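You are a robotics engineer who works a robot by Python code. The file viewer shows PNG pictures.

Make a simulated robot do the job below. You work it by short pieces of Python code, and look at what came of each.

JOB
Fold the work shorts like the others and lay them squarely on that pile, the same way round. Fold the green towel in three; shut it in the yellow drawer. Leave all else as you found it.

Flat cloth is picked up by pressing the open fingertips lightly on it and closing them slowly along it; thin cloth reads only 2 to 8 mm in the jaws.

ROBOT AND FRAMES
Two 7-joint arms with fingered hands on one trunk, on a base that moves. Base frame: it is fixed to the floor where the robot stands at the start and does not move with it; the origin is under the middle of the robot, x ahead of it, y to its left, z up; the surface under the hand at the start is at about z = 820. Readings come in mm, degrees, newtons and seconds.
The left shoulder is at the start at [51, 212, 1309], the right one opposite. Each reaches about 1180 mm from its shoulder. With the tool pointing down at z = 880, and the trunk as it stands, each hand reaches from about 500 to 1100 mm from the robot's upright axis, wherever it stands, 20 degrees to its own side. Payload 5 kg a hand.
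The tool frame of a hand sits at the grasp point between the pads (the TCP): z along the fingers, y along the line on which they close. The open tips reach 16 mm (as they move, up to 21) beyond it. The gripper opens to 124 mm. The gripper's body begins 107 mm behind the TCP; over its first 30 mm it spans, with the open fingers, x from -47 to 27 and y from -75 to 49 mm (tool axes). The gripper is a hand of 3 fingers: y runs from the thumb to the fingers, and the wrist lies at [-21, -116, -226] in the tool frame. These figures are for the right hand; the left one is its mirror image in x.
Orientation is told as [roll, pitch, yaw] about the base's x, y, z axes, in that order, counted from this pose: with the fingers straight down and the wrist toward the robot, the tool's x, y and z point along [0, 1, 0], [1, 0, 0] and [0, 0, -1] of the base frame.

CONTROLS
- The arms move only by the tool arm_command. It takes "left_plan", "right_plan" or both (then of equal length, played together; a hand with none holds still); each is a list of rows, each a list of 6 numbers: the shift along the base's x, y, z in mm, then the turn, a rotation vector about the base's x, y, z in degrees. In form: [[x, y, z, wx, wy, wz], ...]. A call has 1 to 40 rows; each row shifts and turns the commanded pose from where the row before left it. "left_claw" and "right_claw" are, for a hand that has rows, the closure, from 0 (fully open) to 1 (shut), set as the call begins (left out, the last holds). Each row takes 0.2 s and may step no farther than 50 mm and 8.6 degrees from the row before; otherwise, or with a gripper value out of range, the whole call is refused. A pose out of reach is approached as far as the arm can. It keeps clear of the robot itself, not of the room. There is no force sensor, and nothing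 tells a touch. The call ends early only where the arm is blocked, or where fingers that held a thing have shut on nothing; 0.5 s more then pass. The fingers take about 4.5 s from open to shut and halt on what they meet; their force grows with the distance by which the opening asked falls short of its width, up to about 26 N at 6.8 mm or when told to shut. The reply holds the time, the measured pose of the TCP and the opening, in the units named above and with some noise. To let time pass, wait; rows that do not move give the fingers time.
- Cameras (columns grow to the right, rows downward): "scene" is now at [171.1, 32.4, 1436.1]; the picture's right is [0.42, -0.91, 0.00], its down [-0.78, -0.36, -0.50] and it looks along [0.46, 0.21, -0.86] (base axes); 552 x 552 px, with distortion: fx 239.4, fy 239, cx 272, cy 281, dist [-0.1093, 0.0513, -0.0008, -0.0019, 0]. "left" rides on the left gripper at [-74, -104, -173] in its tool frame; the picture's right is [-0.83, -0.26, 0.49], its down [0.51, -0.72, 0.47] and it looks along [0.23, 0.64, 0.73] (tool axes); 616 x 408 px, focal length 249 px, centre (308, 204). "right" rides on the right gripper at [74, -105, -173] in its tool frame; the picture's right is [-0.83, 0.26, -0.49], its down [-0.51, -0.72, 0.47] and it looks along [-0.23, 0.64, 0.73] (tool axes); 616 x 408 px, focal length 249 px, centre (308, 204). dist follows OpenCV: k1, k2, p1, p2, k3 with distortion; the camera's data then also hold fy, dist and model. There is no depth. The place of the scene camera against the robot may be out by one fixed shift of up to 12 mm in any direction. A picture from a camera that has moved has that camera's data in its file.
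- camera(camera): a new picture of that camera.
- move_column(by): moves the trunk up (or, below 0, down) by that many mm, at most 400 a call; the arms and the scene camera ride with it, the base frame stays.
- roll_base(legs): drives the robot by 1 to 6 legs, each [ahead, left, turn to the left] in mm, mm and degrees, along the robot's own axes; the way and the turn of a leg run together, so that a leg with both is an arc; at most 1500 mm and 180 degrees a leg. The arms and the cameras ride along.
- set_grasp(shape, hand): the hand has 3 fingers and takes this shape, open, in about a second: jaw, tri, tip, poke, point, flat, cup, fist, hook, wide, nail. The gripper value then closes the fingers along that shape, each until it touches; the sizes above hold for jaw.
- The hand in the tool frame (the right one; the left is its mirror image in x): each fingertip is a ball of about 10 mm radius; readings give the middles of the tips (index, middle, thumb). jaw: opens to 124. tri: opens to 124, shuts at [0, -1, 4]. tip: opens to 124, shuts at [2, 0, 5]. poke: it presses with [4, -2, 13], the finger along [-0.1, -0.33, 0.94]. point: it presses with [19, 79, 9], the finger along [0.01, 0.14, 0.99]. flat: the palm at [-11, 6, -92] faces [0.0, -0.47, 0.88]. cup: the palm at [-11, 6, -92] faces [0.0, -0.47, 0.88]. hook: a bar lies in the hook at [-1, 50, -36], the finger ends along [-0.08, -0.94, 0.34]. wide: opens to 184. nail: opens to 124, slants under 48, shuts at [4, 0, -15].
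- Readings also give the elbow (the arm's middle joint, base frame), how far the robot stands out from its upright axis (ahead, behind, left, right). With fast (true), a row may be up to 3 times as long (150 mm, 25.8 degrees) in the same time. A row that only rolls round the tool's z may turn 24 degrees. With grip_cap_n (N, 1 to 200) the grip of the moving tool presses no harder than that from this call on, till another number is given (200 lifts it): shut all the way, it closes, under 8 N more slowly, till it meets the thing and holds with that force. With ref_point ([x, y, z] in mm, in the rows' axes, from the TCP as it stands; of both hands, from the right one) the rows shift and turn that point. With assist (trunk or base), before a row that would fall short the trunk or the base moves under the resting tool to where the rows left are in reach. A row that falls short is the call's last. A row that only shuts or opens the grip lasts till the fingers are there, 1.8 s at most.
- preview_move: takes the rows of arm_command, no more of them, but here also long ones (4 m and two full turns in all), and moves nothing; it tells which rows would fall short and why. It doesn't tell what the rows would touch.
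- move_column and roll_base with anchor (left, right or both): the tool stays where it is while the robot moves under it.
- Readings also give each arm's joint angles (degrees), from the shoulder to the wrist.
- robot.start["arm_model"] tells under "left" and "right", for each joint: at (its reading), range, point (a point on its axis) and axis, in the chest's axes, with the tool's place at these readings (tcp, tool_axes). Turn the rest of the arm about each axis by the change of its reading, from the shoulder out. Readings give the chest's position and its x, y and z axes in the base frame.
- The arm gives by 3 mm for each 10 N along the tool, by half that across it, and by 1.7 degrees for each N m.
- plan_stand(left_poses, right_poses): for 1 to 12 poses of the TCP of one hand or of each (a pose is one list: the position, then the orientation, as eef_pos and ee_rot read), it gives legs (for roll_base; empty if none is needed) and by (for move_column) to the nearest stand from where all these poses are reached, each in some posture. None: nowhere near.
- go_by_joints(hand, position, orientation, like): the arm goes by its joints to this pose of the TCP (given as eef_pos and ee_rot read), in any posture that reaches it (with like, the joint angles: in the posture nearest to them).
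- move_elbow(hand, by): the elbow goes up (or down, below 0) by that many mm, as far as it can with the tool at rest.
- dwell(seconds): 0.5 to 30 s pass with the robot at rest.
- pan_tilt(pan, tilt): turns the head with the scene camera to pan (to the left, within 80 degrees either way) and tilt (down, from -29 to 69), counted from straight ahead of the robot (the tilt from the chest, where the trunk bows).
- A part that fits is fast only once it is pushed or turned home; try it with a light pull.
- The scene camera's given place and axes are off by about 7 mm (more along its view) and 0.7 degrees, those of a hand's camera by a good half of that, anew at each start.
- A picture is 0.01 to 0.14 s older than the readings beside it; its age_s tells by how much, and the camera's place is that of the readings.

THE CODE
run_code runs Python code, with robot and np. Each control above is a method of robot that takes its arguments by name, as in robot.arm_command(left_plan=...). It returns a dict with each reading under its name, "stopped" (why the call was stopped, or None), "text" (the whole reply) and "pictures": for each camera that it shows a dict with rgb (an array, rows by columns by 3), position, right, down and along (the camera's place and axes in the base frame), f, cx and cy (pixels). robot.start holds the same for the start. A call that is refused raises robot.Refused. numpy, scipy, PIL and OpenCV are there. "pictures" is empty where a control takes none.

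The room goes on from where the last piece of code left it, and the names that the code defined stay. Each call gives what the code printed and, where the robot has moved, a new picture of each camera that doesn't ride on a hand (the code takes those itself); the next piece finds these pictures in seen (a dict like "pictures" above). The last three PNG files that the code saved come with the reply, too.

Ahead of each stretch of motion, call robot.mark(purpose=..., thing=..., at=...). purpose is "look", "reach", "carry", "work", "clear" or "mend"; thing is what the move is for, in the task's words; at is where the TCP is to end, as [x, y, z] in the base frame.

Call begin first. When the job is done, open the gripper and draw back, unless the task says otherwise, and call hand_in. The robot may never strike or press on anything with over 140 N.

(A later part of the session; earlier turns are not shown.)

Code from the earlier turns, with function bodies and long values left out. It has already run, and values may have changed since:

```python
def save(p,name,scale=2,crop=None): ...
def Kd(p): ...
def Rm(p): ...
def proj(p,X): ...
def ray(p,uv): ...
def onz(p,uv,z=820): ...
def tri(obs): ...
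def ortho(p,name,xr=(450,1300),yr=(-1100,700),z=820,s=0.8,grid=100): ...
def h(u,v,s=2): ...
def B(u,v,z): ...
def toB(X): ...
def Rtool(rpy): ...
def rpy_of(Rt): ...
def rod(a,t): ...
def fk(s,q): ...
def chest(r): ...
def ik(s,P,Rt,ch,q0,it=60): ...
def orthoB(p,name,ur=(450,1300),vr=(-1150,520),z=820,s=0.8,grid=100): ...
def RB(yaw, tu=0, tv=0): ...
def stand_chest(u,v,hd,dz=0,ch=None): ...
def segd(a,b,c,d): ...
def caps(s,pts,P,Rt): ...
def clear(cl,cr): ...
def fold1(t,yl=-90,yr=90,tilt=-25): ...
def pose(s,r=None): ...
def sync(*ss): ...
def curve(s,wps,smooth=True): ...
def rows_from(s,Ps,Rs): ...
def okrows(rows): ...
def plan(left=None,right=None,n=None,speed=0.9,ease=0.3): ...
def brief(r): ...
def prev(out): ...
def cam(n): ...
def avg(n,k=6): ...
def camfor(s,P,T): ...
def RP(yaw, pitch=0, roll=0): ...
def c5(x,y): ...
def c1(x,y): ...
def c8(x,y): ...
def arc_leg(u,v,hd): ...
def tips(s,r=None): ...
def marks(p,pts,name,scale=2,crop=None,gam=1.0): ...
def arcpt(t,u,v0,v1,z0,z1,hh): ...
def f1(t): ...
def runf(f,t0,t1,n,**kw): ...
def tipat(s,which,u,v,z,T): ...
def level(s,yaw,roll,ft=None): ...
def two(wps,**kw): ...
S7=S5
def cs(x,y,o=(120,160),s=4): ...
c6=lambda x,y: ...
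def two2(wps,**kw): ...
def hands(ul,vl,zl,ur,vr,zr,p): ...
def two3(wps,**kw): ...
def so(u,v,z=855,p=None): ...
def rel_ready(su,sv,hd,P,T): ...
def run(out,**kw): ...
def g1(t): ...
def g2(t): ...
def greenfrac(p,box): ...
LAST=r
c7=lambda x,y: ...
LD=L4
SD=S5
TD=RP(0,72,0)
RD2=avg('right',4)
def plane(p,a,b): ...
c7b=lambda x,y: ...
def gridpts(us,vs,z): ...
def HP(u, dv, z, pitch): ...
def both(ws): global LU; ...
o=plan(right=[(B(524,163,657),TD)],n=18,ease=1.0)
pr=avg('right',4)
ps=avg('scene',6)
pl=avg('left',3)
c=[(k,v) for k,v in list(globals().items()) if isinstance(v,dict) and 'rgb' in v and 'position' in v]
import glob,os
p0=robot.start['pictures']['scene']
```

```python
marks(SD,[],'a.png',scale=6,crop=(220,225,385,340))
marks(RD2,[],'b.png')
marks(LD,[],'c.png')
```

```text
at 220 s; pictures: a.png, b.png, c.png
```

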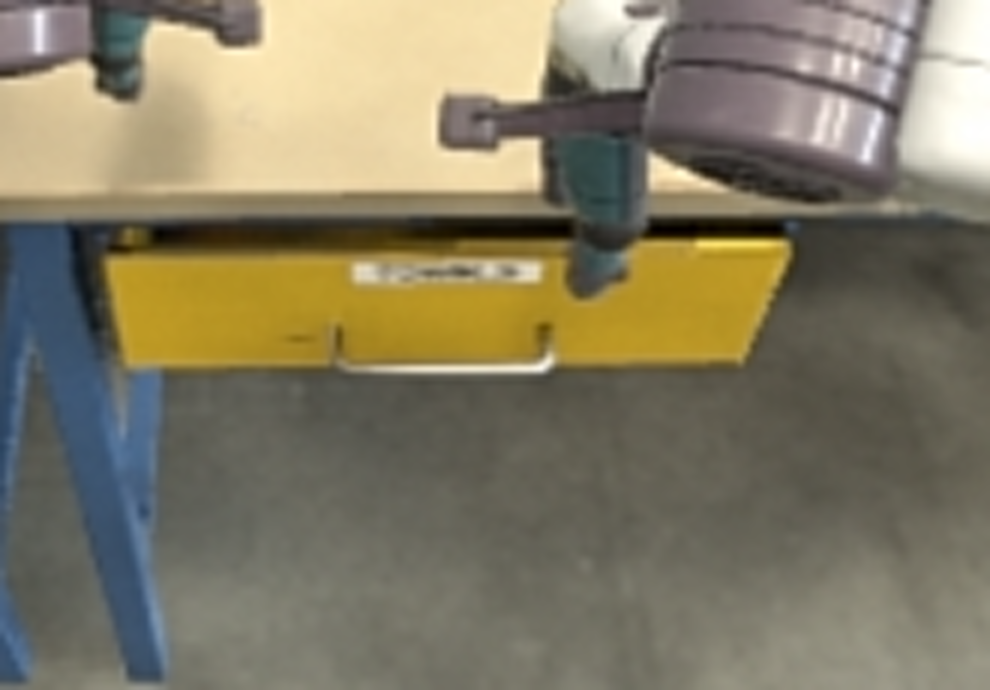

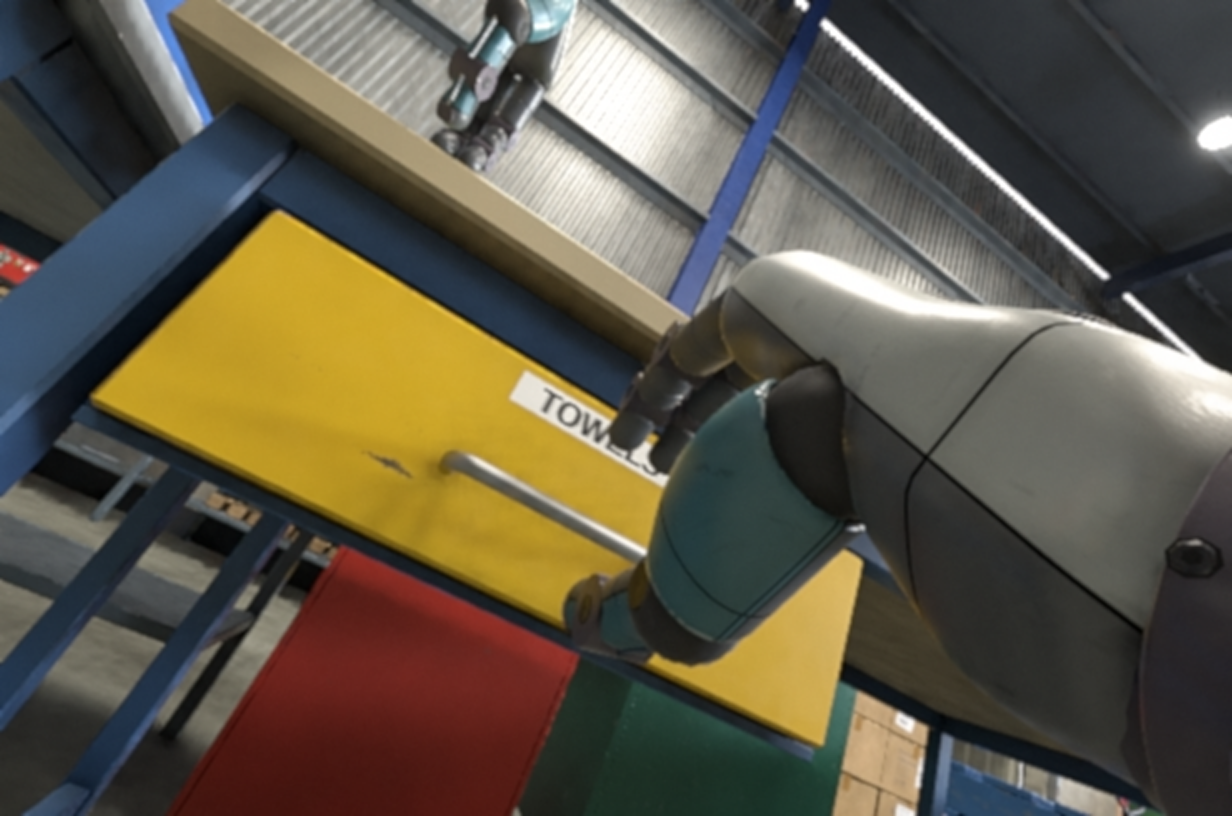

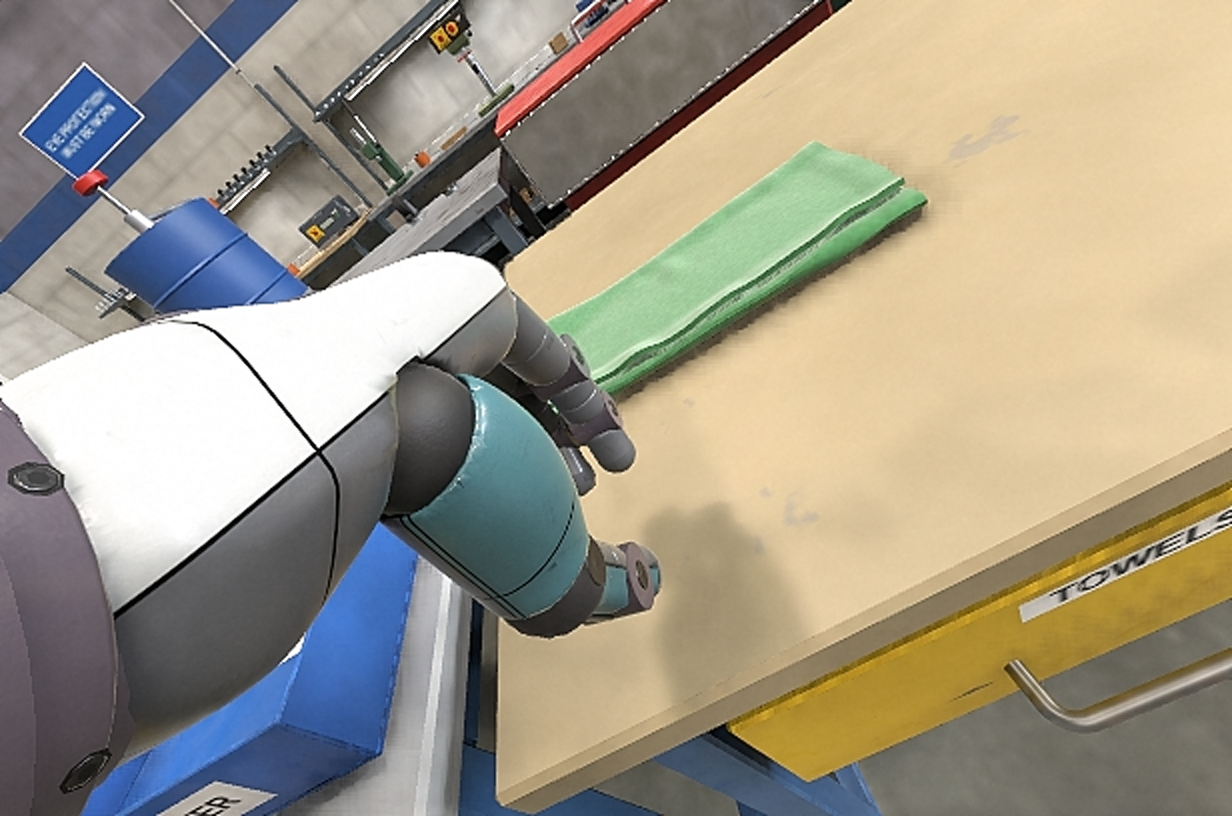

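```python
robot.mark(purpose="work",thing="yellow drawer",at=list(B(527,163,657)))
o=plan(right=[(B(537,163,657),TD)],n=4,ease=0.5)
r=run(o)
ps=avg('scene',8);pl=avg('left',3)
marks(ps,[],'s.png',scale=6,crop=(220,225,385,340));marks(pl,[],'l.png')
```

```text
t 221.2 stopped None
  left uvz [367.5 469.5 902.5] dev [-2.5 -0.5  2.5] rot [  0.  -11.9  -0.1] w 42.6 q [94.3, 65.1, -107.1, 135.3, 10.8, -68.7, 93.5] elb [  77.  891. 1239.]
  right uvz [525.8 162.6 655.2] dev [-11.2  -0.4  -1.8] rot [  0.2 -72.2   0. ] w 0.0 q [47.9, 22.9, -82.9, 62.2, -88.2, -76.2, 140.4] elb [  61. -106.  912.]
["right joints allow a turn about the tool's z of: [60.0, -320.0]"]
at 221 s; pictures: scene, s.png, l.png
```

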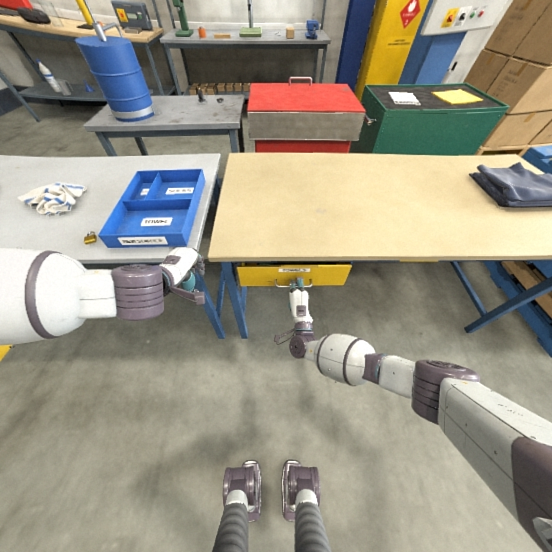

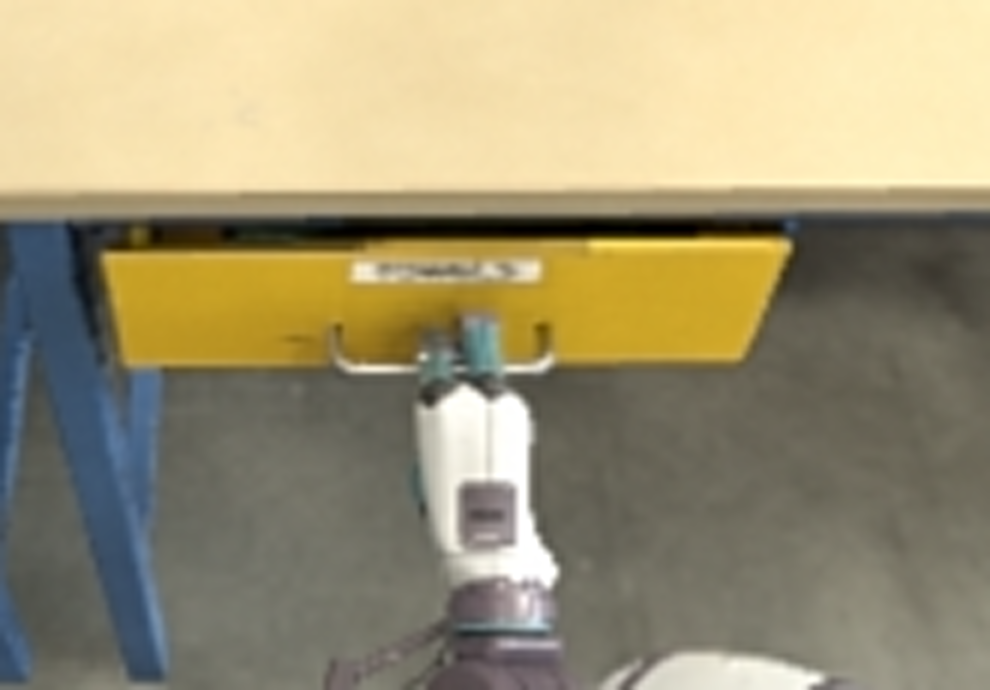

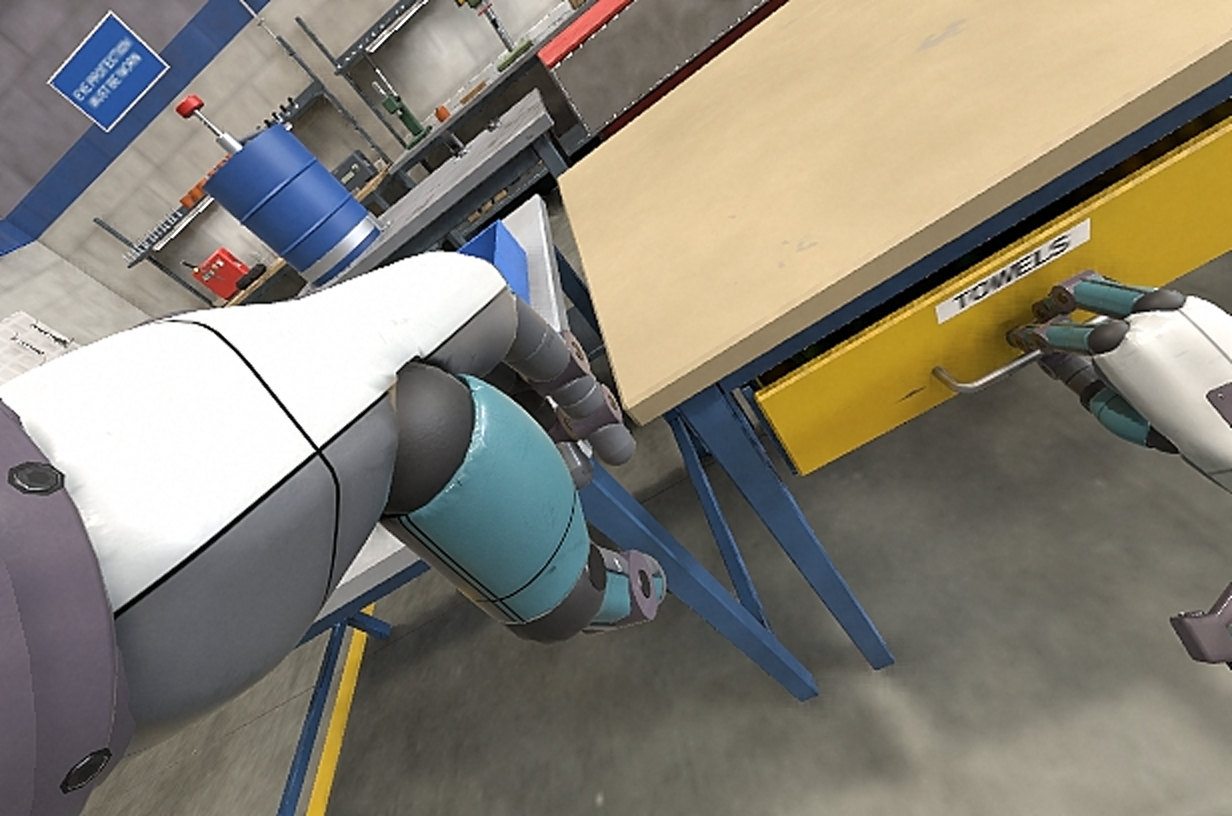

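```python
robot.mark(purpose="clear",thing="yellow drawer",at=list(B(330,90,780)))
Ps=[B(u,163,657) for u in (531,526,524,523,522,521,520,519,518)]
r=run({'right':(Ps,[TD]*len(Ps))},right_claw=0.6)
if r['right_grip_width']>35:
    o=plan(right=[(B(470,162,668),RP(0,71)),(B(400,130,710),RP(0,58)),(B(340,60,800),RP(0,35))],n=10,ease=0.7)
    pv=robot.preview_move(right_plan=rows_from('right',*o['right']));print(pv['text'])
    if 'every row is in reach' in pv['text']:
        r=run(o,right_claw=0.3)
ps=avg('scene',8)
marks(ps,[],'s.png',scale=6,crop=(220,225,385,340));marks(ps,[],'s2.png',scale=2)
```

```text
t 223.4 stopped None
  left uvz [368.3 470.  901.7] dev [-1.7 -0.   1.7] rot [  0.  -11.9  -0.1] w 42.6 q [94.3, 65.1, -107.1, 135.3, 10.8, -68.7, 93.5] elb [  77.  891. 1239.]
  right uvz [513.6 163.8 656.1] dev [-4.4  0.8 -0.9] rot [ -0.3 -72.4   0.6] w 55.2 q [47.0, 23.7, -82.8, 64.0, -88.7, -77.0, 139.4] elb [  55. -112.  911.]
["right joints allow a turn about the tool's z of: [60.0, -320.0]"]
every row is in reach
right fingertips at the last pose, as now bent (base frame): [[356.0, 133.0, 817.0], [362.0, 110.0, 818.0], [298.0, 115.0, 775.0]]
t 225.9 stopped None
  left uvz [368.8 469.8 900.9] dev [-1.2 -0.2  0.9] rot [  0.  -11.8  -0.1] w 42.6 q [94.2, 65.1, -107.2, 135.2, 10.7, -68.6, 93.6] elb [  77.  891. 1239.]
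  right uvz [339.9  59.8 799.1] dev [-0.1 -0.2 -0.9] rot [  0.2 -35.1  -0.2] w 86.2 q [43.7, 59.8, -77.8, 126.7, -41.0, -67.2, 100.5] elb [ -42. -347. 1067.]
["right joints allow a turn about the tool's z of: [160.0, -110.0]"]
at 226 s; pictures: scene, s.png, s2.png
```

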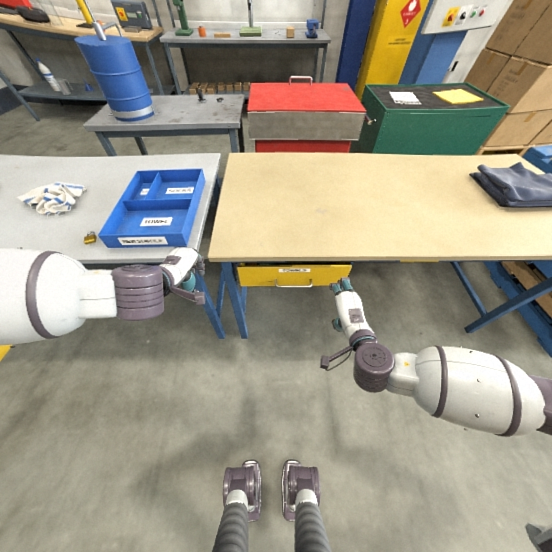

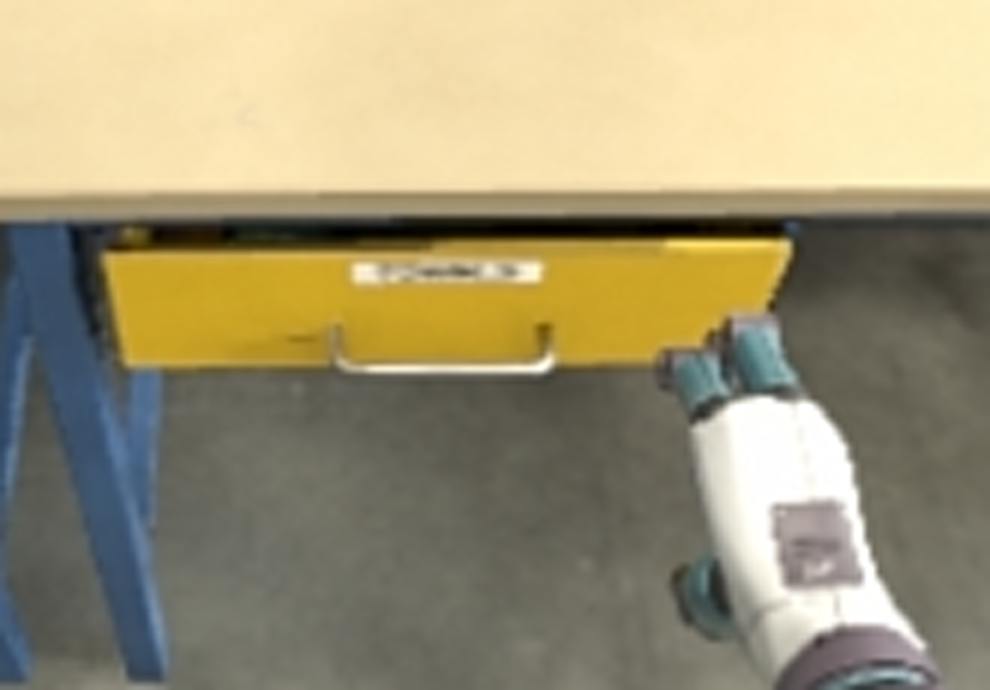

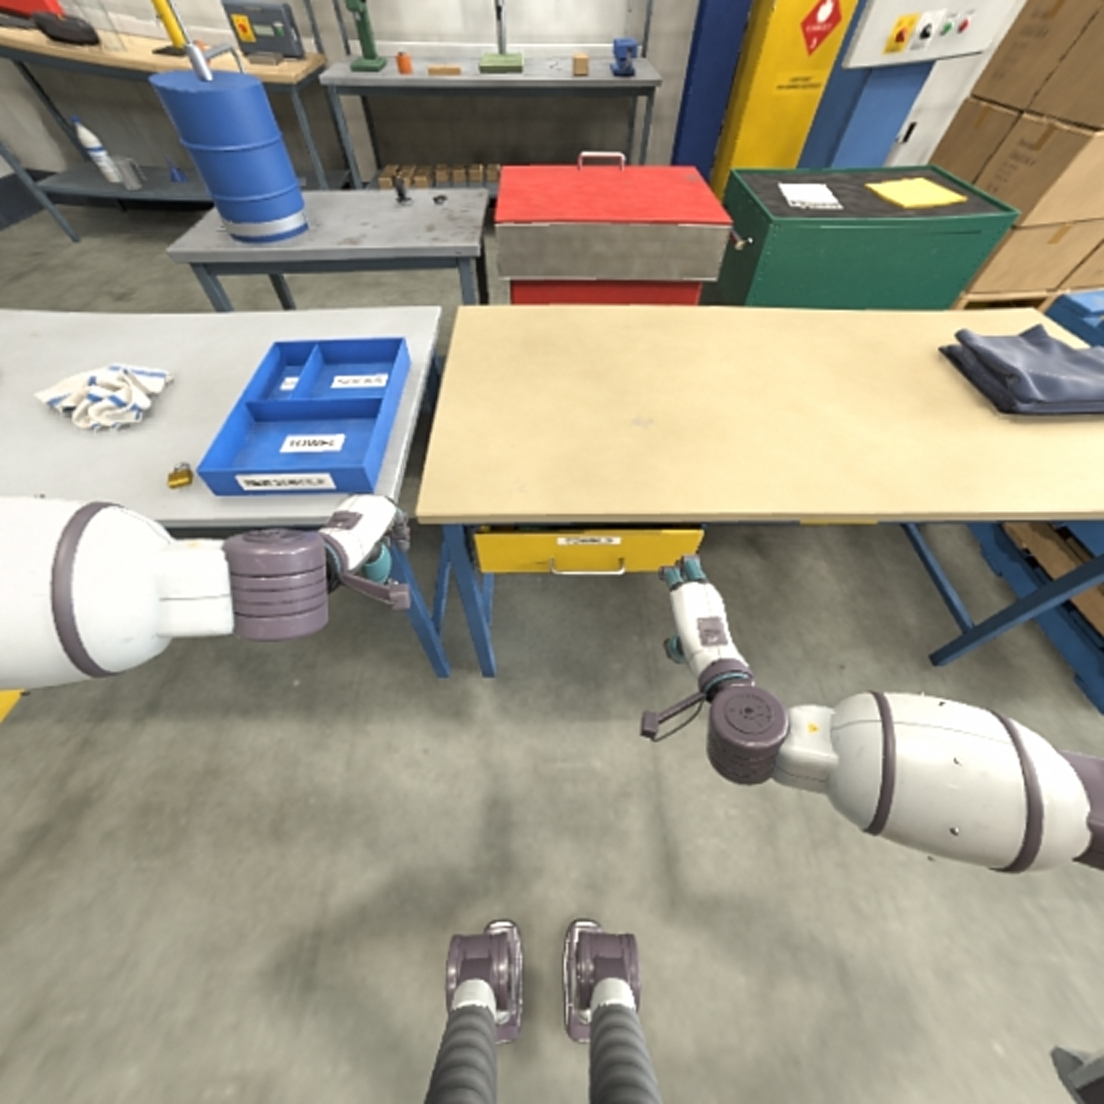

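```python
marks(ps,[],'a.png',scale=9,crop=(455,145,552,220),gam=0.7)
marks(SD,[],'b.png',scale=9,crop=(455,145,552,220),gam=0.7)
marks(S7,[],'c.png',scale=2,gam=0.7)
```

```text
at 226 s; pictures: a.png, b.png, c.png
```

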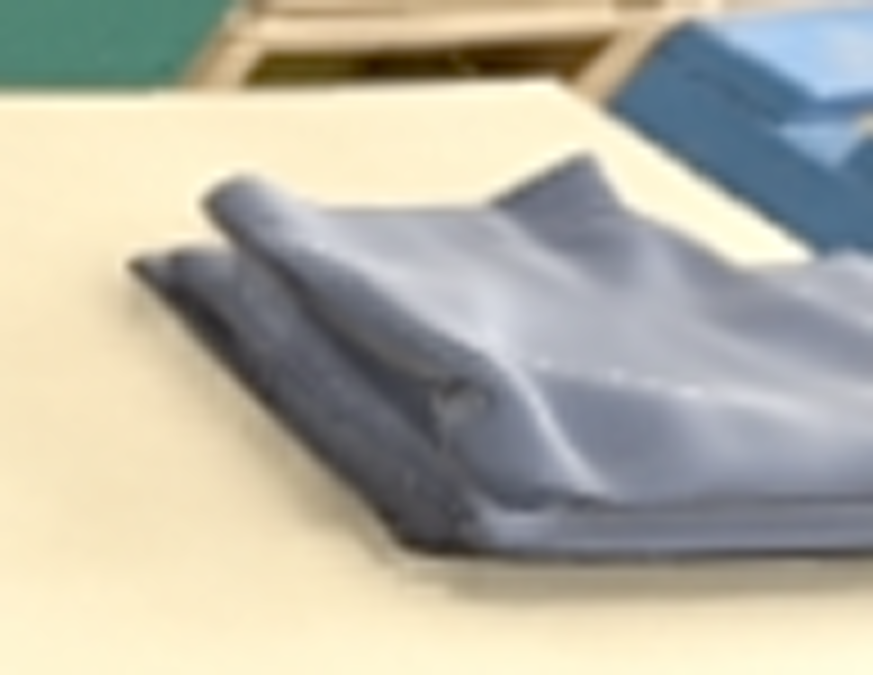

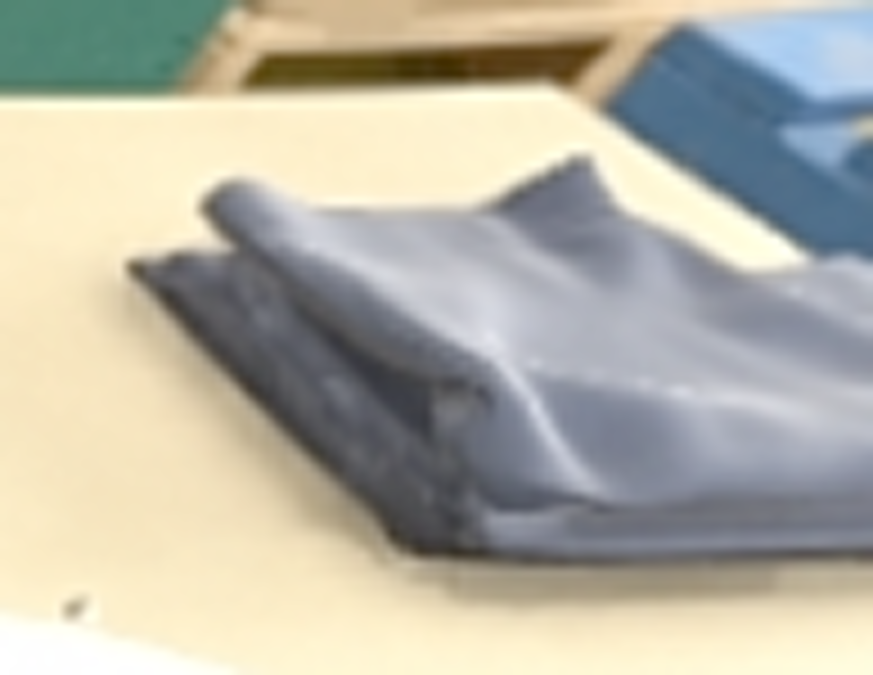

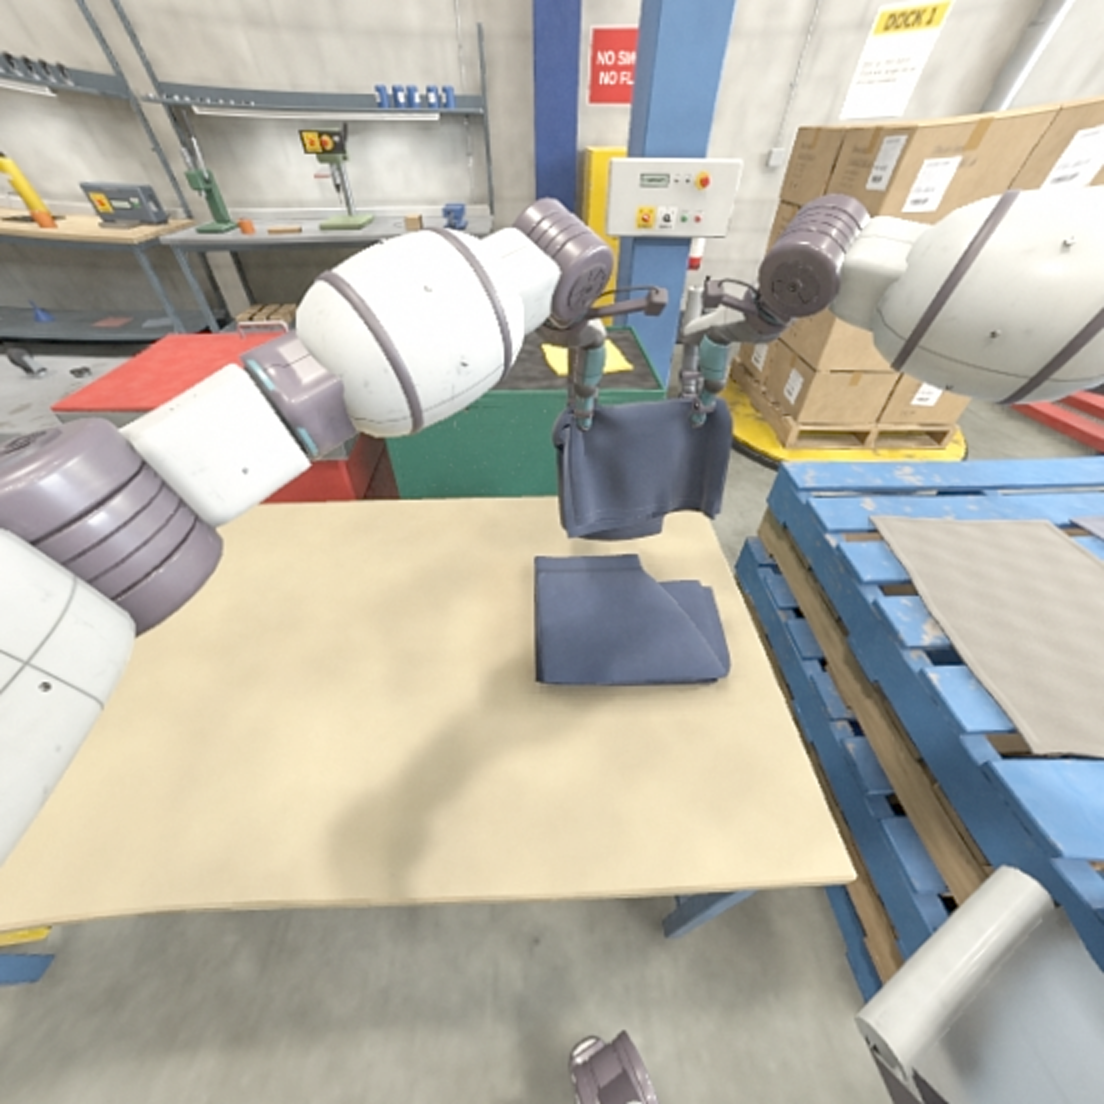

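Request:
hand_in()

```text
Handed in.
```

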